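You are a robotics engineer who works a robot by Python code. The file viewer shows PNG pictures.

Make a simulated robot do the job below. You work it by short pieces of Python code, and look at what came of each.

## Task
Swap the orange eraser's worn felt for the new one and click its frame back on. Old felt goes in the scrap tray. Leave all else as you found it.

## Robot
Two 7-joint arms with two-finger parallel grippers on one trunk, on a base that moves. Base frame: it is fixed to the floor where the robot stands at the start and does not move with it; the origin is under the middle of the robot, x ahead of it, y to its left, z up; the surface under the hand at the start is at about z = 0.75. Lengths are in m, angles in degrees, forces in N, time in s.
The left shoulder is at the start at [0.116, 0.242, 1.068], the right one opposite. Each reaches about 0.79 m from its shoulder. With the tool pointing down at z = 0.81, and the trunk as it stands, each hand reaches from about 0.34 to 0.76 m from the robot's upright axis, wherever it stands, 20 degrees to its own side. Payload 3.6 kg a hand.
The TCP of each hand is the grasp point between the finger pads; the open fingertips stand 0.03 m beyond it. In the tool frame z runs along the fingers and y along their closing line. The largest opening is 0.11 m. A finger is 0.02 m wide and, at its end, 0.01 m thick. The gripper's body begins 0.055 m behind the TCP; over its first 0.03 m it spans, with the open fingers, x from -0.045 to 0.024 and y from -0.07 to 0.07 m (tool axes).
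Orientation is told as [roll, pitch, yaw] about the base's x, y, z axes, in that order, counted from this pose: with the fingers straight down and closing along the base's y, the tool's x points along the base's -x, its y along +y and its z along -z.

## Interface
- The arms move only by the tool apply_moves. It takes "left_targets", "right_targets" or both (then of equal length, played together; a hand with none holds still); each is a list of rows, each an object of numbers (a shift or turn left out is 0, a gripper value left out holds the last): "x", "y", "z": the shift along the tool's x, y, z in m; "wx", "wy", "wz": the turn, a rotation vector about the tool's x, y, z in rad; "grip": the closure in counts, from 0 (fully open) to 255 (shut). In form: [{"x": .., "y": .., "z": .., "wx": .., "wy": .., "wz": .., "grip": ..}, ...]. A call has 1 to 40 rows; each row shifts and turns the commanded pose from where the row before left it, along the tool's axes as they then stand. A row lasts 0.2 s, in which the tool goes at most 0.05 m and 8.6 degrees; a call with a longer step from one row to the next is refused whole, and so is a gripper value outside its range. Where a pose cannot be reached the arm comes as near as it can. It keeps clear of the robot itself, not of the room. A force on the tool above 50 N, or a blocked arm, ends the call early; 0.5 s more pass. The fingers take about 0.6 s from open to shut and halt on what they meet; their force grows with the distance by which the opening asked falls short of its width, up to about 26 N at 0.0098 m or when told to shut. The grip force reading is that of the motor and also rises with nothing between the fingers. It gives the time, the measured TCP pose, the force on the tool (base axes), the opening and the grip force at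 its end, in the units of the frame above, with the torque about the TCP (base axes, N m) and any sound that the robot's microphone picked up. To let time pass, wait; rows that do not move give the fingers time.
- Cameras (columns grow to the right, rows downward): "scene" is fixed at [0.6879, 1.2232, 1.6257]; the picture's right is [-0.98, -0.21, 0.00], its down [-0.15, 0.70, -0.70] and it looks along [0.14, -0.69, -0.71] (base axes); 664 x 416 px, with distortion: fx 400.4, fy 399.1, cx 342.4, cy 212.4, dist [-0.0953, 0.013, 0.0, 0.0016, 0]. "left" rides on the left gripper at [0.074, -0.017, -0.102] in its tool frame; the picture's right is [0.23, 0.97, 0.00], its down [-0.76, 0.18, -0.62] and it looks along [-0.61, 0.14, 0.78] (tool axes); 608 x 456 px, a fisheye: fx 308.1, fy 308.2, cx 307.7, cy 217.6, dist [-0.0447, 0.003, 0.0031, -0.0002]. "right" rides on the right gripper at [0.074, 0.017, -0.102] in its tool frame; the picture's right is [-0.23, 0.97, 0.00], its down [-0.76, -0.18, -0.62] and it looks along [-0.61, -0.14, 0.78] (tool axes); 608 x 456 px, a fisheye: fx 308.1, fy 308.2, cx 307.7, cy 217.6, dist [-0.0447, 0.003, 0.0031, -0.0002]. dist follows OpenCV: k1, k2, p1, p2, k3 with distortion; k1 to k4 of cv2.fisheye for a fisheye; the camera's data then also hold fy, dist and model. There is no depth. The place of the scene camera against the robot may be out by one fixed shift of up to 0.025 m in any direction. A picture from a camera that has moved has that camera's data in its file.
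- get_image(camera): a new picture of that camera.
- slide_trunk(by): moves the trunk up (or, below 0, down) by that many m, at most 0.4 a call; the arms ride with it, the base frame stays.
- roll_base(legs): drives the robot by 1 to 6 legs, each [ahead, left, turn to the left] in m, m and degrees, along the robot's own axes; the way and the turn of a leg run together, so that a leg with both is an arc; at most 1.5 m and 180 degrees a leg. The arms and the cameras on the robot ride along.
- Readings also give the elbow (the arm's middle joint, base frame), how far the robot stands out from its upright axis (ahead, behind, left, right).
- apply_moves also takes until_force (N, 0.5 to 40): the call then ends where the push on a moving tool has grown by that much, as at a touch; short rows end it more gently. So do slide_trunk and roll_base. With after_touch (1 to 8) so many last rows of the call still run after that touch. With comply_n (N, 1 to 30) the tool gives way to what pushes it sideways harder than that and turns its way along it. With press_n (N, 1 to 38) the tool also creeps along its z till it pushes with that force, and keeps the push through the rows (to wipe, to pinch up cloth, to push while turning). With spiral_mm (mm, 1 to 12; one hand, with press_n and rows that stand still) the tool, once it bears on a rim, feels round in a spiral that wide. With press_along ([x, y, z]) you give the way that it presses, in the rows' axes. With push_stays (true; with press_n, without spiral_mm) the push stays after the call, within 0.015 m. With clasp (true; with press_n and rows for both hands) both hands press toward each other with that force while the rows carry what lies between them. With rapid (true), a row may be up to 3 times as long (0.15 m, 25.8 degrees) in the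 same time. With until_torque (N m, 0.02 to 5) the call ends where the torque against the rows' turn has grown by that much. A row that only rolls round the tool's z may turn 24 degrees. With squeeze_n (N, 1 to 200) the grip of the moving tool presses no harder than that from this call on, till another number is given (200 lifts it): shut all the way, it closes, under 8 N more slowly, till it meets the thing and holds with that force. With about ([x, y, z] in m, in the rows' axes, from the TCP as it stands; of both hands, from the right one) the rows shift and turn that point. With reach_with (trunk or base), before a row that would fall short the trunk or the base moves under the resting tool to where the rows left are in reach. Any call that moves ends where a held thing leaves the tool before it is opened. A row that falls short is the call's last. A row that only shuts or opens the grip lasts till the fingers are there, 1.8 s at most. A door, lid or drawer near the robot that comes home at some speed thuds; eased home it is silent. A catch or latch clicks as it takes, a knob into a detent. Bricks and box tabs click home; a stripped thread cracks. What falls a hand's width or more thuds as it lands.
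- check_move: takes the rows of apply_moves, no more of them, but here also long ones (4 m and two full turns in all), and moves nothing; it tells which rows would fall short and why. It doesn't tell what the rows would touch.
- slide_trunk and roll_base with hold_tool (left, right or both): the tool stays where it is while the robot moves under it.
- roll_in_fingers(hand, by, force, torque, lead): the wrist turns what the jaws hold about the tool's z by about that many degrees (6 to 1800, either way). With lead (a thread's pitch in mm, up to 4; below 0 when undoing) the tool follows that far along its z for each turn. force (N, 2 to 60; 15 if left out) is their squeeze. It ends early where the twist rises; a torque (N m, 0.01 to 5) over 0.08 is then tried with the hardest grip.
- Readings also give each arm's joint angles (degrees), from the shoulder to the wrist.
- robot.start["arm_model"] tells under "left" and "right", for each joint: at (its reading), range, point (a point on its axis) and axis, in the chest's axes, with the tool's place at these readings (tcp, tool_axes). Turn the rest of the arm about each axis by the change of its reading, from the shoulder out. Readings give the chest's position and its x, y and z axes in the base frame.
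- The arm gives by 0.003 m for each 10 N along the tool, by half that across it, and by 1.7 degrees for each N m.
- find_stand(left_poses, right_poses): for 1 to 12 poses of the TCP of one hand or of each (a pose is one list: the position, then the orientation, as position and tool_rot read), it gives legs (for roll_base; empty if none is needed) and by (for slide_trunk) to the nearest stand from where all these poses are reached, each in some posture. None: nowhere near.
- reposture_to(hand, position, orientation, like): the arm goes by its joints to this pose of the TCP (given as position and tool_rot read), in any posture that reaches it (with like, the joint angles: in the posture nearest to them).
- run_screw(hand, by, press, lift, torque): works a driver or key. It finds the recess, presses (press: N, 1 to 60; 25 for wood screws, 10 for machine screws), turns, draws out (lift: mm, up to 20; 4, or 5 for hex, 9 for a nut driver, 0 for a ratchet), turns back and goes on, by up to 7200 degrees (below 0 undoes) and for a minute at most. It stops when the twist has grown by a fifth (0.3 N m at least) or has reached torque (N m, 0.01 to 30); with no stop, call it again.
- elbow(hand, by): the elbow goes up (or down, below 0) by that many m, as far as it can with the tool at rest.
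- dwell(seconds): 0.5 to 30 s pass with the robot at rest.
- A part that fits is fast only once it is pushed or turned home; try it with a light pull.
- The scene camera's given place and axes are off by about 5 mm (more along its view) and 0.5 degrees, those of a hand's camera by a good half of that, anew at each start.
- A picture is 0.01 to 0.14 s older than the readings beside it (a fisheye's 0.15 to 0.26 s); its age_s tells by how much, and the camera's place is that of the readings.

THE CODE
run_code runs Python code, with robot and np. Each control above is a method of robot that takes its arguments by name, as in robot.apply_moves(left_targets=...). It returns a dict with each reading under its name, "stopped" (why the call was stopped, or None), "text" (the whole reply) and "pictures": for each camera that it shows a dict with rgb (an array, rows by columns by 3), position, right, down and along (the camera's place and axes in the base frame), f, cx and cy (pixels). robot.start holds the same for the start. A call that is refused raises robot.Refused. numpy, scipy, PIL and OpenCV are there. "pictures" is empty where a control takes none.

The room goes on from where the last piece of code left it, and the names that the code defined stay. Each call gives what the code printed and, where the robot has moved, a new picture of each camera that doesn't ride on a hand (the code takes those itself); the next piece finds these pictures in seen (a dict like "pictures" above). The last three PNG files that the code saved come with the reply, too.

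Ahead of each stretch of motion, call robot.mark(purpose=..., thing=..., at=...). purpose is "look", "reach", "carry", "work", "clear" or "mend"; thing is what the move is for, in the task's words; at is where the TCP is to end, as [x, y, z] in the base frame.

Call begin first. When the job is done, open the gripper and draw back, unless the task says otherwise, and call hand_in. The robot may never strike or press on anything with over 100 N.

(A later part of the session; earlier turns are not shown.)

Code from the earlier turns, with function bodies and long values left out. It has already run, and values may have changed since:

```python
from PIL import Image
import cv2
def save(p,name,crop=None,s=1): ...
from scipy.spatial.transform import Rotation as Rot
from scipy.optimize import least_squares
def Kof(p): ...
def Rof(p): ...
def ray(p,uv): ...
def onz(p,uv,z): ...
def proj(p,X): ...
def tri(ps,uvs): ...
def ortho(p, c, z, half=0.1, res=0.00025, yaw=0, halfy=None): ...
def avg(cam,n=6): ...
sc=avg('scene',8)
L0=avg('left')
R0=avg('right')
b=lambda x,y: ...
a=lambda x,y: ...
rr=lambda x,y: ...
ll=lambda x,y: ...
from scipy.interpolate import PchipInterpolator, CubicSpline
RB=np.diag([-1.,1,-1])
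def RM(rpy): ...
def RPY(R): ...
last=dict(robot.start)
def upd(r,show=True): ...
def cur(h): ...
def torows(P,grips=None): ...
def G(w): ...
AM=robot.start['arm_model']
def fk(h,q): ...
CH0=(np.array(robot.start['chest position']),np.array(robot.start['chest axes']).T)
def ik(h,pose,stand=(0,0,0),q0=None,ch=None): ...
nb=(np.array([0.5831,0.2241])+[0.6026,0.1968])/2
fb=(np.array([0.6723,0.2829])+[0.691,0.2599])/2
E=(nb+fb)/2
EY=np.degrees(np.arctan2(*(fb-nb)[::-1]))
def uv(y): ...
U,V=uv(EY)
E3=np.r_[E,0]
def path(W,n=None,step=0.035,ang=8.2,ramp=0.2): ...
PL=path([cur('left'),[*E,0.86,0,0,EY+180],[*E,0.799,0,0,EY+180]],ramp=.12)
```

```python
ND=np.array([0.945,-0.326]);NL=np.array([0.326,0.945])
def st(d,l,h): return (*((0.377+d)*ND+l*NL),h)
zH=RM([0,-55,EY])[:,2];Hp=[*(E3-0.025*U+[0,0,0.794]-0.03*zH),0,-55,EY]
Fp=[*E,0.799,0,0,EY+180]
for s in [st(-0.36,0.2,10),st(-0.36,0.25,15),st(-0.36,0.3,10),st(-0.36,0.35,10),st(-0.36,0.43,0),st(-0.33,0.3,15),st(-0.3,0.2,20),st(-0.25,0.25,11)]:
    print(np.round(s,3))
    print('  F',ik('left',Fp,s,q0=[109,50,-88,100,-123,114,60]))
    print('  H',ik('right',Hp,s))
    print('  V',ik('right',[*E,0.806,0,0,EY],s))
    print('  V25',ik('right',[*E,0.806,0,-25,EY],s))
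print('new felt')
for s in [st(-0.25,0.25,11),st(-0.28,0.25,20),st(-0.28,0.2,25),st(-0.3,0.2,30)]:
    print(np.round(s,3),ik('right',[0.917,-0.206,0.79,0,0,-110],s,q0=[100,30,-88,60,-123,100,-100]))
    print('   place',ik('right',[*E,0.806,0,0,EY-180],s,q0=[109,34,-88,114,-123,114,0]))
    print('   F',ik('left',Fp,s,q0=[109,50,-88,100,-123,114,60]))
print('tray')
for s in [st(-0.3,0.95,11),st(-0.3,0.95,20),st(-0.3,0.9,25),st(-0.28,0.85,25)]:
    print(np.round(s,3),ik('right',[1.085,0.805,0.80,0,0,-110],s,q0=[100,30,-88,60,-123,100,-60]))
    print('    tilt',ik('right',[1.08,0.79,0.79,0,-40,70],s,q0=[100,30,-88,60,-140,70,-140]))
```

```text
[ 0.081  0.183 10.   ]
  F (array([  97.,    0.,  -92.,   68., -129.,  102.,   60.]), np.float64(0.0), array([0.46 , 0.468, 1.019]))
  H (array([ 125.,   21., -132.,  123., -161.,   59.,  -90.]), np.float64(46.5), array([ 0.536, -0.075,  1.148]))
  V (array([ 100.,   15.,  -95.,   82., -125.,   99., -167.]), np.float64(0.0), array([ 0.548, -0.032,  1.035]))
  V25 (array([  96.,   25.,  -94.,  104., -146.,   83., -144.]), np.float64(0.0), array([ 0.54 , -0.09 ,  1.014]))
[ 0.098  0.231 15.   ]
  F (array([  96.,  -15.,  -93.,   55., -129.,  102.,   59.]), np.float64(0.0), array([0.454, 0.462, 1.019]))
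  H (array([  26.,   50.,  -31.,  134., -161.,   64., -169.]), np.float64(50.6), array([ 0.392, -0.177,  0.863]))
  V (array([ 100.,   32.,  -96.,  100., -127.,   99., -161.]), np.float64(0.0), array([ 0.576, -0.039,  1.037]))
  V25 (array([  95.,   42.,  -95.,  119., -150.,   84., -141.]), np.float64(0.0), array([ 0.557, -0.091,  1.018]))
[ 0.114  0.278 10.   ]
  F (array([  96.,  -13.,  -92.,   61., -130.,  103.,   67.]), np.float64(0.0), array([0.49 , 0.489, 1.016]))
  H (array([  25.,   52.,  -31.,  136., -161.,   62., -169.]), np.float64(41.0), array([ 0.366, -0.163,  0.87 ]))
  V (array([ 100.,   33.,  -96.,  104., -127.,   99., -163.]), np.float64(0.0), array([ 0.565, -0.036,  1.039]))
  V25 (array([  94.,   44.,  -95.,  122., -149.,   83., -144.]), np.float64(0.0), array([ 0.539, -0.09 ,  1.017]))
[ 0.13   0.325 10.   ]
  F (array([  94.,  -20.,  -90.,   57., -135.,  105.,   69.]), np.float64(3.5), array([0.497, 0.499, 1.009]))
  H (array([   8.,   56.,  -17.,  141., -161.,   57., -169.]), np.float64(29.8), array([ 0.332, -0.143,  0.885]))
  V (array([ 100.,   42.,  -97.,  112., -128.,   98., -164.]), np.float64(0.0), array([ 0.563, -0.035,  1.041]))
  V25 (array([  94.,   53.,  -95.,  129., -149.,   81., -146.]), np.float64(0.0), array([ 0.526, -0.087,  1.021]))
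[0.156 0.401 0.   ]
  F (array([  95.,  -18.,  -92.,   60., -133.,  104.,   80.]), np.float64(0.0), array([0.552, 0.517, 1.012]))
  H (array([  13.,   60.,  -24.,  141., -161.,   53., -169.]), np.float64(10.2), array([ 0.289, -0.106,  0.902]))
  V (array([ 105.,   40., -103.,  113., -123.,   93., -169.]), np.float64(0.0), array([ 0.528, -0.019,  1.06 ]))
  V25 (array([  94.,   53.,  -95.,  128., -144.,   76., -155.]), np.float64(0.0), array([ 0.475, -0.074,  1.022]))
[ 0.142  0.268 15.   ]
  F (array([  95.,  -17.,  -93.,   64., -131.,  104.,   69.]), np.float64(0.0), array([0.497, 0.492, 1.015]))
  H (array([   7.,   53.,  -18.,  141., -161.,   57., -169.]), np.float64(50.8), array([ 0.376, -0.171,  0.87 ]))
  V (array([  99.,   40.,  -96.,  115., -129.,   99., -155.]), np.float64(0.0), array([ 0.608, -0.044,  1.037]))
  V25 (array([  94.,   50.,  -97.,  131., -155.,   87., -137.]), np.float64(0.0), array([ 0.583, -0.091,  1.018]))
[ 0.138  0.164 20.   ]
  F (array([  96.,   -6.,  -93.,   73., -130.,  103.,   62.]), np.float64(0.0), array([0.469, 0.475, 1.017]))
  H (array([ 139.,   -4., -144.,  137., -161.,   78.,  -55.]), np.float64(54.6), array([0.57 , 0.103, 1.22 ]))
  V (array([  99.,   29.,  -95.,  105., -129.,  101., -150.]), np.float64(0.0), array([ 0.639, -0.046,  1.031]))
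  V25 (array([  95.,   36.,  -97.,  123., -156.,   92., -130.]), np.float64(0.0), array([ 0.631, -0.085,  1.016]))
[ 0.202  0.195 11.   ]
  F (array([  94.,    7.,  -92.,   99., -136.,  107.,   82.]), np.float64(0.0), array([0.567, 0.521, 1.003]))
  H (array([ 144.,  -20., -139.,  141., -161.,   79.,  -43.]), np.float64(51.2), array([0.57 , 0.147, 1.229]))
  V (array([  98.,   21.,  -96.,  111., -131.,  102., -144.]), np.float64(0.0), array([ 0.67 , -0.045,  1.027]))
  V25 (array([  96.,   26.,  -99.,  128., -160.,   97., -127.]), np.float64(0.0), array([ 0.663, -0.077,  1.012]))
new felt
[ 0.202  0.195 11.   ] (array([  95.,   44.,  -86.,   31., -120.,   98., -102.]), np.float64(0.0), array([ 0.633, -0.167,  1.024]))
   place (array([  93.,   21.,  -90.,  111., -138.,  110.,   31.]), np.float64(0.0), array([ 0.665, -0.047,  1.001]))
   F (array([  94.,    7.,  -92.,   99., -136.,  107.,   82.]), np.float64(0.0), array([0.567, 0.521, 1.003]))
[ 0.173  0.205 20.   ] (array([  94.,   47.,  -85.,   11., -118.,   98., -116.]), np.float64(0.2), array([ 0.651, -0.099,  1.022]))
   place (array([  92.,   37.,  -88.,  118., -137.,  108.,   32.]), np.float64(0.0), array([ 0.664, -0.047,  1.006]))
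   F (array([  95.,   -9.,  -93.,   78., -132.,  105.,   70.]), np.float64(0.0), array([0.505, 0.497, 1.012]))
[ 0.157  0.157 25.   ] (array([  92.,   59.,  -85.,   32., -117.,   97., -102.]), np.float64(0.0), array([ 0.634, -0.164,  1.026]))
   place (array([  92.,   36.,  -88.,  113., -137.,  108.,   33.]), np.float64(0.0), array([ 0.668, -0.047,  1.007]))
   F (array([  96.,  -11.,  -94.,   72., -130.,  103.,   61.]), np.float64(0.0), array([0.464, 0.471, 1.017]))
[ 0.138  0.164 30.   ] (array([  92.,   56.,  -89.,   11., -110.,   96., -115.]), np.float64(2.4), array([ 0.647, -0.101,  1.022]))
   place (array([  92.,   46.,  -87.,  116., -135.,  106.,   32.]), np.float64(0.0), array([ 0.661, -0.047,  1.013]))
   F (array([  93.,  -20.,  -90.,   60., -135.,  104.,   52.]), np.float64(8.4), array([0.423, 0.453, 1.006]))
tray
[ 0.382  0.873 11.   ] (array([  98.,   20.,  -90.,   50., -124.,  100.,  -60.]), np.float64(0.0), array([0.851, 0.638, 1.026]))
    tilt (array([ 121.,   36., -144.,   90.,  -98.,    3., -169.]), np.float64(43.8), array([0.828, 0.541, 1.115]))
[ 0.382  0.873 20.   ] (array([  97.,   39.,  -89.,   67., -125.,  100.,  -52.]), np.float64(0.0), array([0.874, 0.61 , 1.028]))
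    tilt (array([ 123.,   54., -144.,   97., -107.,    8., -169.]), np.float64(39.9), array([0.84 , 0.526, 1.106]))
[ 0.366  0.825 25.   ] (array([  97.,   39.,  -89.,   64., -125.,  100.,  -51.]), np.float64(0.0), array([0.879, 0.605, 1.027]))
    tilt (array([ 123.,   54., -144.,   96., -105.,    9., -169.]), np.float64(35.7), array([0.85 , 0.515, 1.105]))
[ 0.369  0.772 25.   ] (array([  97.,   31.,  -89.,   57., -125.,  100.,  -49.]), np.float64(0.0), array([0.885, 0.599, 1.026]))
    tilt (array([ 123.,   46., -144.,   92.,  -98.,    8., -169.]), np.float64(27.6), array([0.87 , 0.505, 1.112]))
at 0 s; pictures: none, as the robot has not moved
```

```python
import time
def ikm(h,pose,stand,q0):
    Rz=Rot.from_euler('z',stand[2],degrees=True).as_matrix();cp=Rz@CH0[0]+[stand[0],stand[1],0];cR=Rz@CH0[1]
    p=cR.T@(np.array(pose[:3])-cp);R=cR.T@RM(pose[3:]);m=AM[h];rg=np.array(m['range']);q0=np.array(q0,float)
    def f(q):
        a,B,_=fk(h,q);mg=np.minimum(q-rg[:,0],rg[:,1]-q)
        return np.r_[(a-p)*1000,np.degrees(Rot.from_matrix(B.T@R).as_rotvec())*3,(q-q0)*0.003,np.maximum(0,25-mg)**2*0.003]
    s=least_squares(f,q0,method='lm',max_nfev=200,xtol=1e-3,ftol=1e-3)
    return s.x.round(0),float(np.minimum(s.x-rg[:,0],rg[:,1]-s.x).min().round(0)-np.linalg.norm(s.fun[:6]).round(0))
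out=[];t0=time.time()
zH=RM([0,-50,EY])[:,2];Hp=[*(E3-0.03*U+[0,0,0.794]-0.03*zH),0,-50,EY]
for d in (-0.42,-0.36):
  for l in (0.1,0.2,0.3,0.4):
    for h in (-15,-5,5,15):
        s=st(d,l,h)
        m=[ikm('left',Fp,s,[97,0,-92,68,-129,102,60])[1],ikm('right',Hp,s,[92,0,-99,80,-161,58,-128])[1],ikm('right',[*E,0.806,0,-20,EY],s,[96,25,-94,104,-146,83,-144])[1],ikm('right',[*E,0.806,0,0,EY],s,[96,25,-94,104,-126,99,-164])[1]]
        out.append((min(m[:3]),d,l,h,m))
for o in sorted(out,reverse=True)[:16]: print(o)
print(time.time()-t0)
```

```text
(8.0, -0.42, 0.4, -15, [29.0, 8.0, 10.0, -16.0])
(4.0, -0.42, 0.4, -5, [10.0, 4.0, 18.0, -5.0])
(2.0, -0.42, 0.3, -15, [32.0, 2.0, 6.0, -25.0])
(2.0, -0.42, 0.1, 5, [30.0, 2.0, 6.0, -46.0])
(-1.0, -0.36, 0.1, -5, [36.0, 4.0, -1.0, -49.0])
(-2.0, -0.36, 0.1, 5, [37.0, -2.0, 18.0, -17.0])
(-2.0, -0.42, 0.2, -5, [35.0, -2.0, 9.0, -28.0])
(-3.0, -0.36, 0.2, -15, [32.0, -3.0, 5.0, -30.0])
(-4.0, -0.36, 0.4, -15, [27.0, -4.0, 20.0, -0.0])
(-5.0, -0.42, 0.3, -5, [27.0, -5.0, 19.0, -9.0])
(-7.0, -0.42, 0.1, 15, [-7.0, -6.0, 20.0, -14.0])
(-8.0, -0.36, 0.4, -5, [19.0, -8.0, 22.0, 9.0])
(-9.0, -0.36, 0.3, -15, [29.0, -9.0, 20.0, -6.0])
(-10.0, -0.36, 0.4, 5, [2.0, -10.0, 17.0, 15.0])
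(-10.0, -0.36, 0.1, 15, [23.0, -10.0, 23.0, 3.0])
(-10.0, -0.42, 0.2, 5, [20.0, -10.0, 20.0, -8.0])
1.955378532409668
at 0 s; pictures: none, as the robot has not moved
```

```python
def Hpose(t,az,uu=-0.03,up=0.0):
    z=RM([0,-t,az])[:,2];return np.array([*(E3+uu*U+[0,0,0.786+0.01*np.sin(np.radians(t))+up]-0.03*z),0,-t,az])
out=[];t0=time.time()
for d in (-0.44,-0.38,-0.33):
  for l in (0.0,0.1,0.2,0.3,0.4,0.5):
    for h in (-20,-10,0,10):
        s=st(d,l,h)
        mf=ikm('left',Fp,s,[97,0,-92,68,-129,102,60])[1]
        if mf<10: continue
        mh=[ikm('right',Hpose(50,EY+da),s,[92,0,-99,80,-161,58,-128])[1] for da in (0,10,20)]
        mv=[ikm('right',[*E,0.806,0,-t,EY],s,[96,25,-94,104,-146,83,-144])[1] for t in (0,15,30)]
        out.append((min(mf,max(mh),max(mv)),d,l,h,mf,mh,mv))
for o in sorted(out,reverse=True)[:20]: print(o)
print(time.time()-t0)
```

```text
(22.0, -0.33, 0.4, -20, 24.0, [-7.0, 9.0, 22.0], [1.0, 20.0, 23.0])
(22.0, -0.38, 0.4, -10, 25.0, [-2.0, 13.0, 22.0], [-0.0, 18.0, 22.0])
(21.0, -0.38, 0.5, -20, 23.0, [15.0, 21.0, 3.0], [-12.0, 5.0, 21.0])
(21.0, -0.38, 0.4, -20, 28.0, [3.0, 19.0, 21.0], [-12.0, 8.0, 22.0])
(21.0, -0.38, 0.3, -10, 31.0, [-10.0, 5.0, 21.0], [-5.0, 16.0, 23.0])
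(21.0, -0.38, 0.3, -20, 29.0, [-1.0, 13.0, 26.0], [-20.0, 3.0, 21.0])
(21.0, -0.44, 0.3, -10, 33.0, [3.0, 19.0, 22.0], [-22.0, -1.0, 21.0])
(21.0, -0.44, 0.2, 0, 26.0, [-3.0, 9.0, 26.0], [-24.0, 2.0, 21.0])
(19.0, -0.38, 0.2, -10, 33.0, [-4.0, 4.0, 20.0], [-24.0, 4.0, 19.0])
(18.0, -0.33, 0.3, -20, 27.0, [-11.0, 2.0, 18.0], [-5.0, 14.0, 23.0])
(16.0, -0.44, 0.4, -10, 16.0, [10.0, 23.0, 9.0], [-16.0, 2.0, 21.0])
(15.0, -0.38, 0.1, 0, 37.0, [2.0, 4.0, 15.0], [-44.0, -1.0, 15.0])
(14.0, -0.38, 0.3, 0, 24.0, [-16.0, -1.0, 14.0], [6.0, 21.0, 22.0])
(13.0, -0.33, 0.5, -20, 24.0, [7.0, 13.0, 8.0], [1.0, 17.0, 22.0])
(13.0, -0.33, 0.4, -10, 26.0, [-13.0, 3.0, 13.0], [12.0, 22.0, 20.0])
(13.0, -0.44, 0.4, -20, 31.0, [16.0, 23.0, -29.0], [-28.0, -10.0, 13.0])
(12.0, -0.44, 0.3, 0, 12.0, [-4.0, 12.0, 24.0], [-9.0, 11.0, 22.0])
(12.0, -0.44, 0.2, -10, 36.0, [6.0, 18.0, 23.0], [-56.0, -16.0, 12.0])
(11.0, -0.38, 0.2, 0, 34.0, [-12.0, -4.0, 11.0], [-4.0, 18.0, 23.0])
(9.0, -0.33, 0.3, -10, 28.0, [-19.0, -6.0, 9.0], [7.0, 21.0, 22.0])
6.4354047775268555
at 0 s; pictures: none, as the robot has not moved
```

```python
def Hpose(t,az,uu=-0.015,up=0.0):
    z=RM([0,t,az-180])[:,2];return np.array([*(E3+uu*U+[0,0,0.786+0.01*np.sin(np.radians(t))+up]-0.03*z),0,t,az-180])
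out=[];t0=time.time()
for d in (-0.42,-0.38,-0.34):
  for l in (0.4,0.45,0.5,0.55,0.6):
    for h in (-35,-27,-19,-10):
        s=st(d,l,h)
        mf=ikm('left',Fp,s,[97,0,-92,68,-129,102,60])[1]
        if mf<10: continue
        mh=[ikm('right',Hpose(58,EY+da),s,[92,30,-99,100,-150,50,30])[1] for da in (0,8)]
        mv=ikm('right',[*E,0.806,0,0,EY-180],s,[96,25,-94,104,-126,100,0])[1]
        out.append((min(mf,mh[0],mv),d,l,h,mf,mh,mv))
for o in sorted(out,reverse=True)[:16]: print(o)
s=st(-0.38,0.55,-25)
print(s,ikm('right',Hpose(58,EY),s,[92,30,-99,100,-150,50,30]),ikm('left',Fp,s,[97,0,-92,68,-129,102,60]))
save(sc,'a.png',(465,40,535,195),7)
```

```text
(27.0, -0.42, 0.6, -35, 27.0, [46.0, 52.0], 27.0)
(25.0, -0.38, 0.55, -35, 25.0, [30.0, 40.0], 26.0)
(24.0, -0.34, 0.6, -35, 24.0, [25.0, 33.0], 38.0)
(23.0, -0.34, 0.55, -35, 24.0, [23.0, 31.0], 30.0)
(23.0, -0.38, 0.6, -35, 26.0, [23.0, 42.0], 33.0)
(23.0, -0.38, 0.55, -27, 25.0, [23.0, 32.0], 39.0)
(23.0, -0.42, 0.5, -27, 29.0, [23.0, 24.0], 27.0)
(22.0, -0.42, 0.55, -27, 22.0, [31.0, 17.0], 35.0)
(20.0, -0.38, 0.5, -27, 26.0, [20.0, 29.0], 31.0)
(20.0, -0.42, 0.55, -35, 28.0, [27.0, 51.0], 20.0)
(19.0, -0.34, 0.55, -27, 24.0, [19.0, 23.0], 38.0)
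(18.0, -0.34, 0.5, -35, 24.0, [18.0, 28.0], 22.0)
(18.0, -0.38, 0.5, -35, 25.0, [23.0, 27.0], 18.0)
(18.0, -0.42, 0.45, -27, 29.0, [19.0, 37.0], 18.0)
(17.0, -0.34, 0.6, -27, 17.0, [20.0, 25.0], 38.0)
(17.0, -0.38, 0.5, -19, 21.0, [17.0, 24.0], 38.0)
(np.float64(0.176465), np.float64(0.5207280000000001), -25) (array([  86.,   54.,  -98.,  119., -141.,   22.,   21.]), 23.0) (array([  94.,   -1.,  -88.,   71., -136.,  107.,   97.]), 22.0)
at 0 s; pictures: a.png
```

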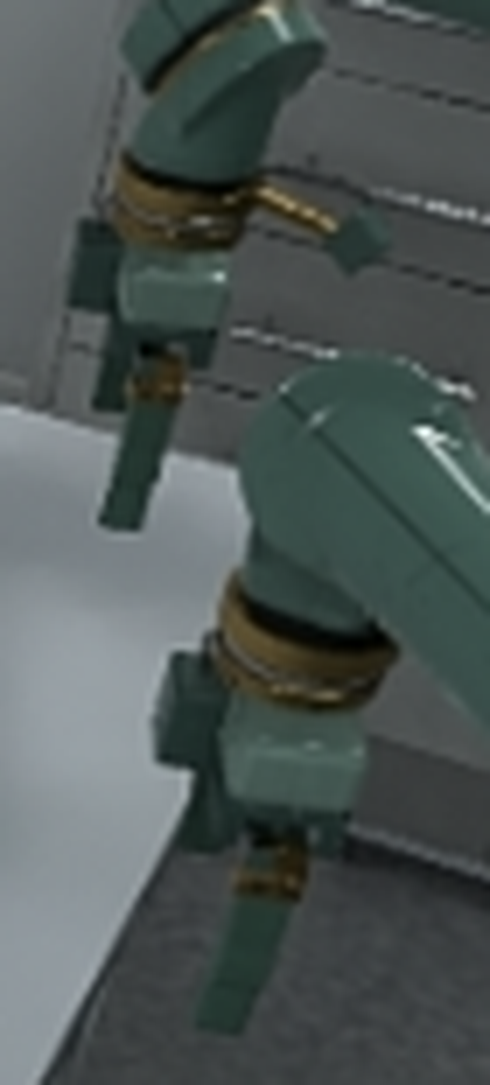

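```python
def leg_to(s):
    x,y,h=last['robot x, y, heading'];dh=s[2]-h;th=np.radians(dh)
    a=-np.radians(h)-th/2;d=np.array([s[0]-x,s[1]-y]);k=1/np.sinc(th/2/np.pi)
    v=k*np.array([[np.cos(a),-np.sin(a)],[np.sin(a),np.cos(a)]])@d
    return [float(v[0]),float(v[1]),float(dh)]
SA=st(-0.39,0.55,-28);print(SA,leg_to(SA))
robot.mark(purpose='reach',thing="orange eraser's frame",at=[float(E[0]),float(E[1]),0.80])
r=upd(robot.roll_base(legs=[leg_to(SA)]))
L1=avg('left');R1=avg('right')
save(np.hstack([L1['rgb'],R1['rgb']]),'c.png',None,1.5)
```

```text
(np.float64(0.167015), np.float64(0.523988), -28) [0.035230589949786124, 0.5544413788747969, -27.9]
time: 3.6
left_position: [0.6764, 0.5393, 0.9084]
left_tool_rot: [0.0, 0.0, -28.1]
left_ft_force: [-0.2, -1.2, -0.4]
left_torque: [-0.03, -0.05, -0.01]
left_width: 0.1099
left_finger_force: 0.1
left_joint angles: [109.7, 62.5, -88.4, 125.6, -123.0, 114.1, -154.3]
left_elbow: [0.6537, 0.8278, 1.0783]
right_position: [0.522, 0.1984, 0.9148]
right_tool_rot: [0.0, 0.2, -28.1]
right_ft_force: [0.3, 0.1, 0.8]
right_torque: [0.01, 0.01, 0.02]
right_width: 0.1101
right_finger_force: 0.0
right_joint angles: [109.1, 33.9, -87.2, 114.4, -122.9, 114.0, -136.9]
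right_elbow: [0.3242, -0.0124, 1.0859]
trunk travel left (down, up): [-0.186, 0.577]
robot x, y, heading: [0.1641, 0.5158, -28.0]
stands out: [0.525, 0.288, 0.569, 0.451]
chest position: [0.2497, 0.4717, 1.0727]
chest axes: [[0.8496, -0.454, -0.2684], [0.4712, 0.882, -0.0004], [0.2369, -0.1261, 0.9633]]
at 4 s; pictures: scene, c.png
```

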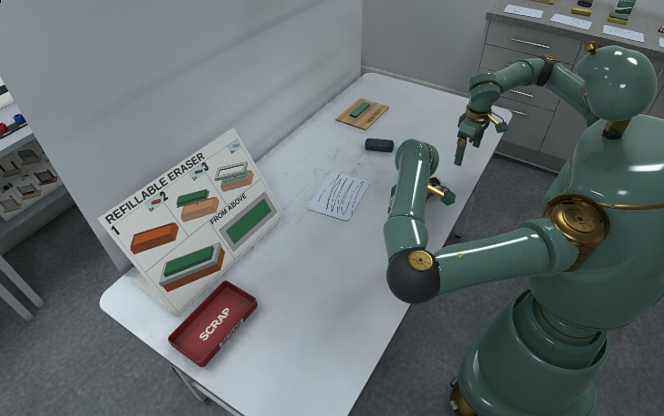

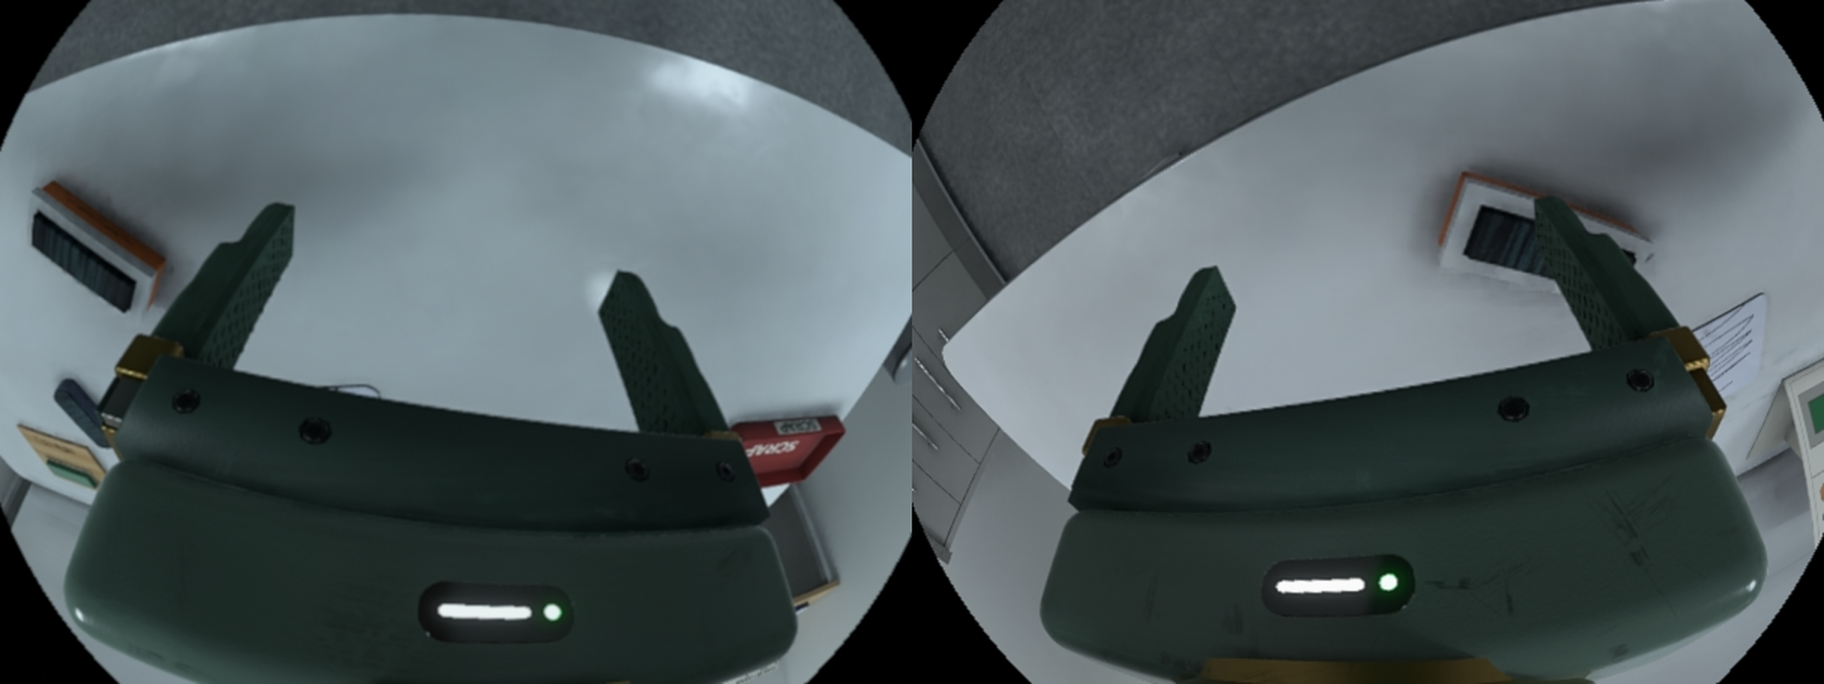

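```python
HP=Hpose(58,EY,-0.016);zH=RM(HP[3:])[:,2]
pre=HP.copy();pre[:3]+=-0.06*zH+[0,0,0.01]
PR=path([cur('right'),pre],ramp=.15);print(len(PR),pre)
cl=cur('left');hov=np.array([*E,0.86,0,0,EY+180])
PL=path([cl,[0.675,0.32,0.895,0,0,150],hov],ramp=.12);print(len(PL))
n=len(PL)-1
rl=torows(PL,[G(0.11)]*(n-6)+[G(0.08)]*6)
rr_=torows(PR,list(np.linspace(0,255,len(PR)-1)));rr_+=[{'x':0.0}]*(n-len(rr_))
print(robot.check_move(left_targets=rl,right_targets=rr_)['text'])
save(L1,'a.png',(10,110,130,220),8)
save(R1,'b.png',(340,100,510,210),6)
```

```text
19 [   0.5611    0.1887    0.8522    0.       58.     -145.5353]
34
every row is in reach
at 4 s; pictures: scene, a.png, b.png
```

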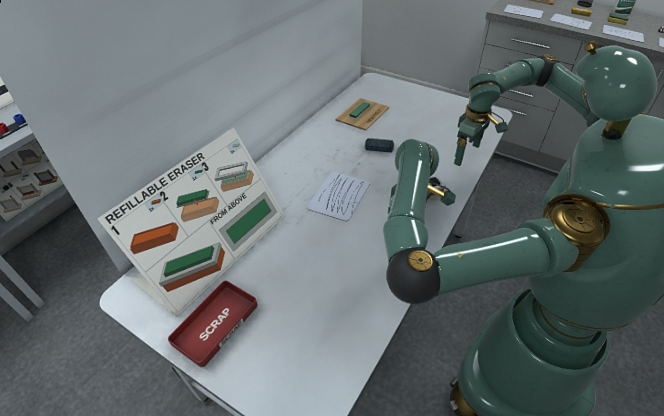

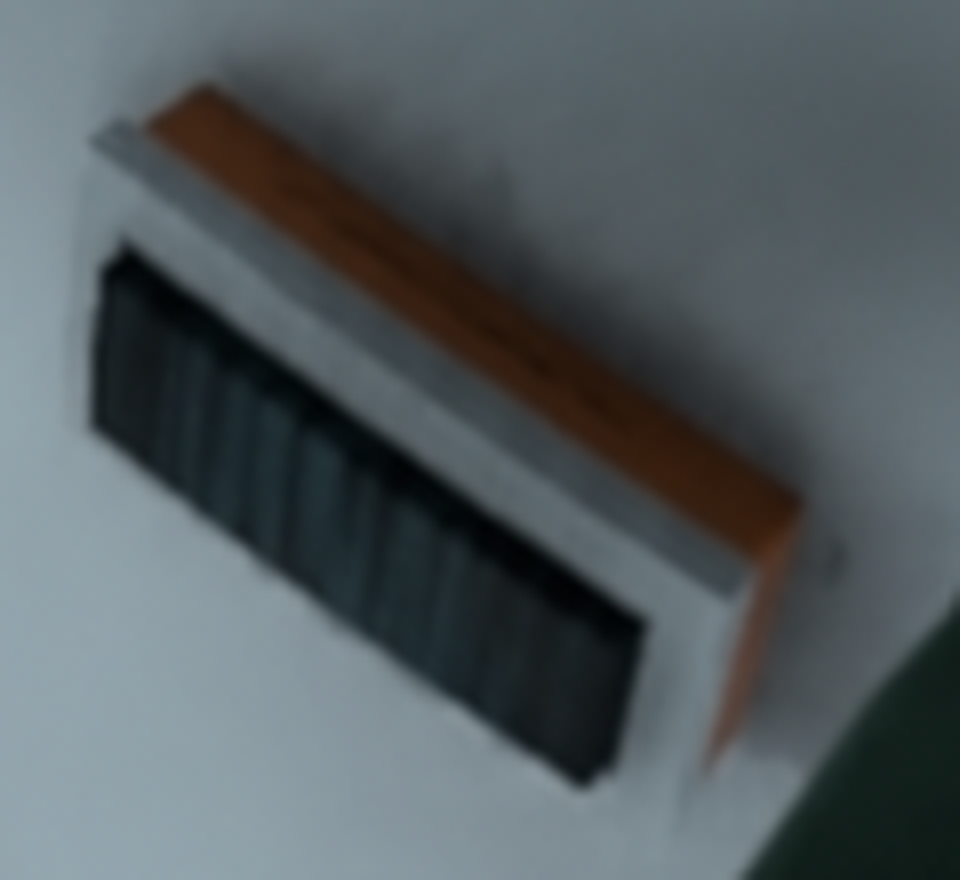

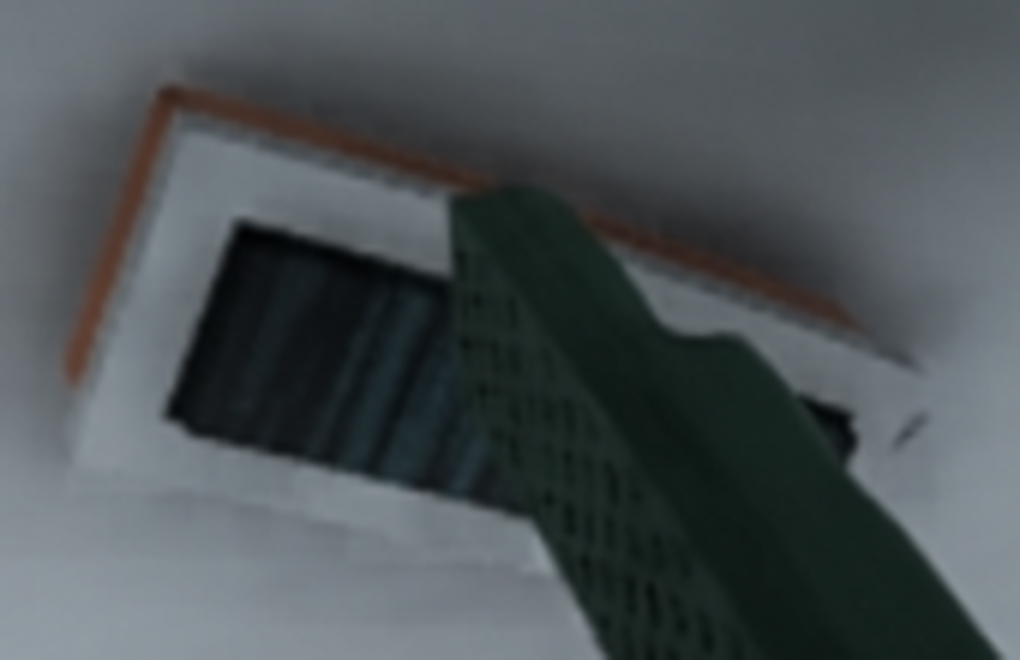

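```python
l1=lambda x,y:(10+x/8-.5,110+y/8-.5)
r1=lambda x,y:(340+x/6-.5,100+y/6-.5)
L0['cam']=L1['cam']='left';R0['cam']=R1['cam']='right'
OBS=[]
for n_,u_,v_ in [(('b0',-1,1),ll(545,146),rr(450,158)),(('b0',-1,-1),ll(242,259),rr(262,343)),(('f1',-1,1),ll(524,260),rr(553,230)),(('f1',-1,-1),ll(183,386),rr(343,435)),(('f0',-1,1),ll(533,213),rr(524,198)),(('f0',-1,-1),ll(185,340),rr(312,403)),(('t0',-1,1),ll(492,352),rr(526,314)),(('t0',-1,-1),ll(282,427),rr(402,436))]:
    OBS+=[(L0,n_,u_),(R0,n_,v_)]
OBS+=[(R0,('t1',1,1),rr(609,712)),(R0,('t1',1,-1),rr(508,809)),(R0,('f1',1,-1),rr(452,843))]
OBS+=[(L1,k,l1(*p)) for k,p in [(('b0',-1,1),(207,82)),(('b0',1,1),(805,500)),(('f0',-1,1),(120,117)),(('f1',-1,1),(88,143)),(('f0',1,1),(756,567)),(('f1',1,1),(729,599)),(('t0',-1,1),(126,238)),(('t0',1,1),(648,620)),(('t1',-1,-1),(89,426)),(('t1',1,-1),(584,794)),(('t1',-1,1),(102,266))]]
OBS+=[(R1,k,r1(*p)) for k,p in [(('b0',-1,1),(163,86)),(('b0',-1,-1),(62,362)),(('f1',-1,1),(189,128)),(('f1',-1,-1),(74,462)),(('t0',-1,1),(238,219)),(('t0',-1,-1),(164,416)),(('t0',1,1),(853,411))]]
def fixcam(p,e):
    q=dict(p);R=Rof(p);q['position']=p['position']+R@e[3:];R=R@Rot.from_rotvec(e[:3]).as_matrix();q['right'],q['down'],q['along']=R.T;return q
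names='x y yaw bL bW z0 fL fW zf0 zf1 tL tW zt'.split()
def mpt(m,k):
    t,su,sv=k;u,v=uv(m[2])
    Lh,Wh,z={'b0':(m[3],m[4],m[5]),'f0':(m[6],m[7],m[8]),'f1':(m[6],m[7],m[9]),'t0':(m[10],m[11],m[9]),'t1':(m[10],m[11],m[12])}[t]
    return np.array([m[0],m[1],z])+u*su*Lh/2+v*sv*Wh/2
def ba():
    def f(x):
        ce={'left':x[13:19],'right':x[19:25]};sg=np.array([.005]*3+[.002]*3)
        return np.r_[np.concatenate([proj(fixcam(p,ce[p['cam']]),mpt(x,k))[0]-u for p,k,u in OBS])/0.5,x[13:19]/sg,x[19:25]/sg]
    s=least_squares(f,np.r_[*E,EY,.13,.052,.75,.136,.056,.769,.777,.11,.032,.786,np.zeros(12)],loss='soft_l1',x_scale='jac')
    sd=np.sqrt(np.diag(np.linalg.inv(s.jac.T@s.jac)))
    print({n:(round(float(a),4),round(float(b),4)) for n,a,b in zip(names,s.x,sd)},s.x[13:].reshape(2,6),np.sqrt(np.mean(s.fun[:-12]**2))*.5)
    return s
s=ba();M=s.x[:13];CE={'left':s.x[13:19],'right':s.x[19:25]}
```

```text
{'x': (0.6418, 0.0013), 'y': (0.2445, 0.0014), 'yaw': (35.7048, 0.2075), 'bL': (0.1354, 0.0008), 'bW': (0.0512, 0.0006), 'z0': (0.7505, 0.0021), 'fL': (0.1393, 0.0007), 'fW': (0.0564, 0.0004), 'zf0': (0.7693, 0.002), 'zf1': (0.7782, 0.0019), 'tL': (0.116, 0.0006), 'tW': (0.0333, 0.0005), 'zt': (0.7846, 0.0021)} [[-0.0012  0.0004  0.0049  0.0001 -0.0003 -0.0001]
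 [-0.0058  0.0024  0.0054 -0.0007  0.0005  0.0002]] 0.39170692947453867
at 4 s; pictures: none, as the robot has not moved
```

```python
E=M[:2].copy();EY=M[2];U,V=uv(EY);E3=np.r_[E,0]
HP=Hpose(58,EY,-0.016);zH=RM(HP[3:])[:,2]
pre=HP.copy();pre[:3]+=-0.06*zH+[0,0,0.01]
PR=path([cur('right'),pre],ramp=.15,n=22)
hov=np.array([*E,0.85,0,0,EY+180])
PL=path([cur('left'),[0.675,0.32,0.895,0,0,150],hov],ramp=.12)
n=len(PL)-1
rl=torows(PL,[G(0.11)]*(n-6)+[G(0.076)]*6)
rr_=torows(PR,[0]*8+[255]*14);rr_+=[{'x':0.0}]*(n-len(rr_))
robot.mark(purpose='reach',thing="orange eraser's frame",at=[float(E[0]),float(E[1]),0.799])
r=upd(robot.apply_moves(left_targets=rl,right_targets=rr_))
print(hov,pre)
def shot(cam,n=6):
    p=avg(cam,n);p['cam']=cam;p['pose']=cur(cam);return p
def draw(p,polys,crop=None,s=2):
    crop=crop or (0,0,p['rgb'].shape[1],p['rgb'].shape[0])
    im=np.array(Image.fromarray(p['rgb']).crop(crop).resize((int((crop[2]-crop[0])*s),int((crop[3]-crop[1])*s)),Image.LANCZOS))
    im=(255*(im/255.)**0.7).astype(np.uint8)
    q=fixcam(p,CE[p['cam']]) if 'cam' in p else p
    for P,col in polys:
        P=np.array(P);X=np.vstack([np.linspace(P[i],P[(i+1)%len(P)],20) for i in range(len(P))])
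        w=(proj(q,X)+.5-crop[:2])*s-.5
        cv2.polylines(im,[(w*16).astype(np.int32)],True,col,1,cv2.LINE_AA,4)
    return im
def rect(t,m=None): return [mpt(M if m is None else m,(t,a,b)) for a,b in [(1,1),(1,-1),(-1,-1),(-1,1)]]
L2=shot('left');R2=shot('right')
pl=[(rect('f1'),(255,0,0)),(rect('t1'),(0,255,0)),(rect('b0'),(0,0,255))]
save(draw(L2,pl),'a.png');save(draw(R2,pl),'b.png')
```

```text
time: 11.3
left_position: [0.6398, 0.2443, 0.8505]
left_tool_rot: [-0.4, 0.0, -144.2]
left_ft_force: [0.7, -0.5, 0.3]
left_torque: [0.02, 0.0, 0.04]
left_width: 0.0759
left_finger_force: 0.0
left_joint angles: [95.3, 5.9, -80.5, 77.7, -141.6, 118.4, 94.3]
left_elbow: [0.6548, 0.5331, 1.0171]
right_position: [0.5673, 0.1893, 0.8521]
right_tool_rot: [0.1, 58.2, -144.2]
right_ft_force: [1.0, -0.8, -0.2]
right_torque: [0.02, 0.02, -0.03]
right_width: 0.0
right_finger_force: 20.6
right_joint angles: [46.2, 46.2, -40.9, 122.1, -127.0, 58.6, -28.6]
right_elbow: [0.1709, -0.0035, 0.8822]
left joints allow a turn about the tool's z of: [280.0, -90.0]
right joints allow a turn about the tool's z of: [240.0, -230.0]
trunk travel left (down, up): [-0.186, 0.577]
robot x, y, heading: [0.164, 0.5156, -28.0]
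stands out: [0.609, 0.288, 0.311, 0.53]
chest position: [0.2491, 0.4702, 1.0735]
chest axes: [[0.8497, -0.4538, -0.2684], [0.4711, 0.8821, 0.0001], [0.2367, -0.1265, 0.9633]]
[  0.6418   0.2445   0.85     0.       0.     215.7048] [   0.5668    0.1906    0.8522    0.       58.     -144.2952]
at 11 s; pictures: scene, a.png, b.png
```

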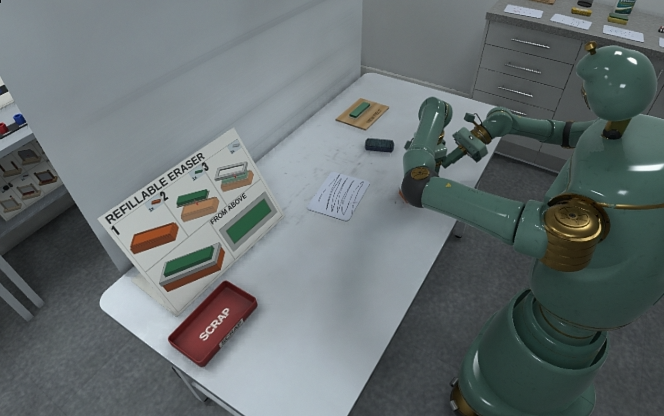

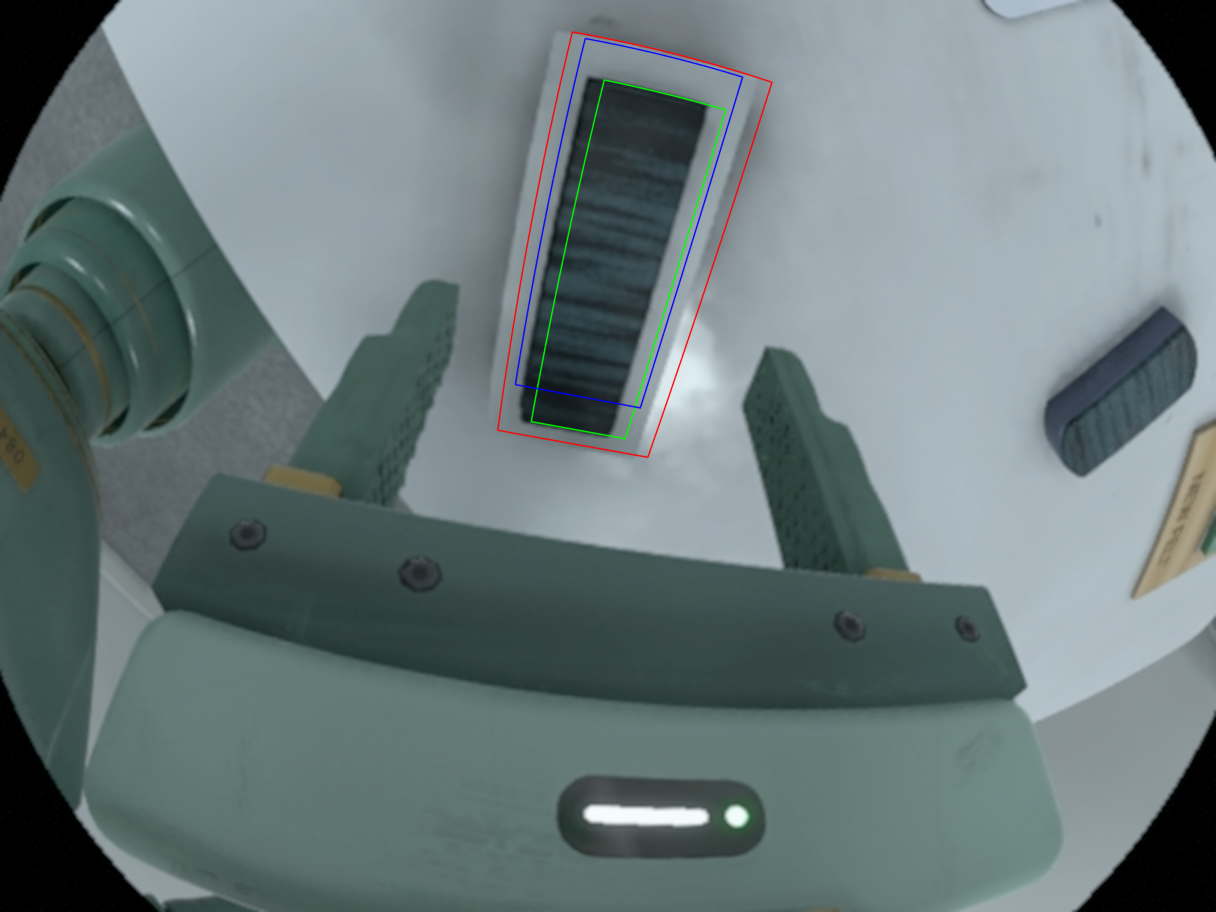

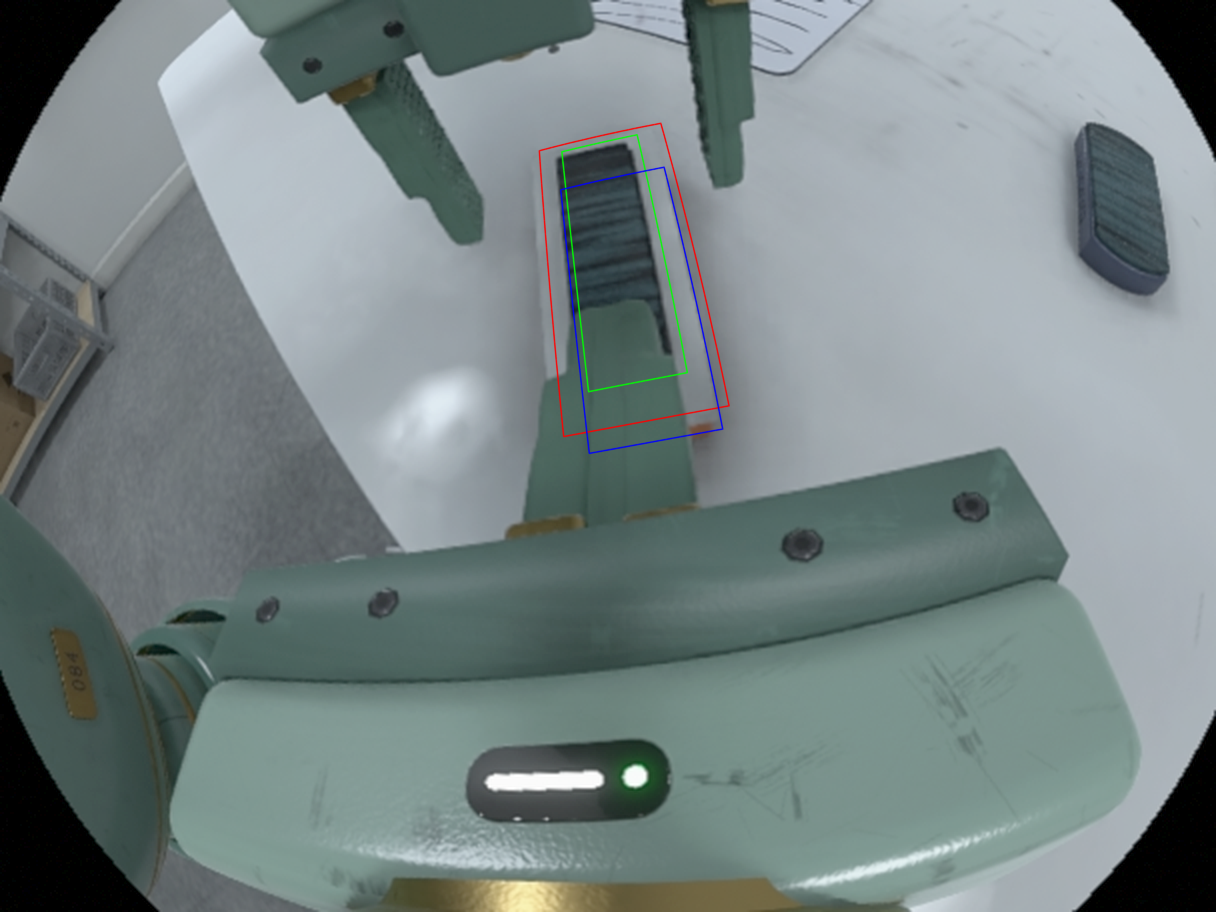

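```python
def enh(p,crop,s,lo=1,hi=99.5,g=0.8):
    im=np.array(Image.fromarray(p['rgb']).crop(crop).resize((int((crop[2]-crop[0])*s),int((crop[3]-crop[1])*s)),Image.BICUBIC)).astype(float)
    a_,b_=np.percentile(im,[lo,hi]);return (255*np.clip((im-a_)/(b_-a_),0,1)**g).astype(np.uint8)
save(enh(L2,(190,0,430,240),5,g=1.2),'a.png')
save(enh(R2,(210,50,390,230),6,g=1.2),'b.png')
```

```text
at 11 s; pictures: a.png, b.png
```

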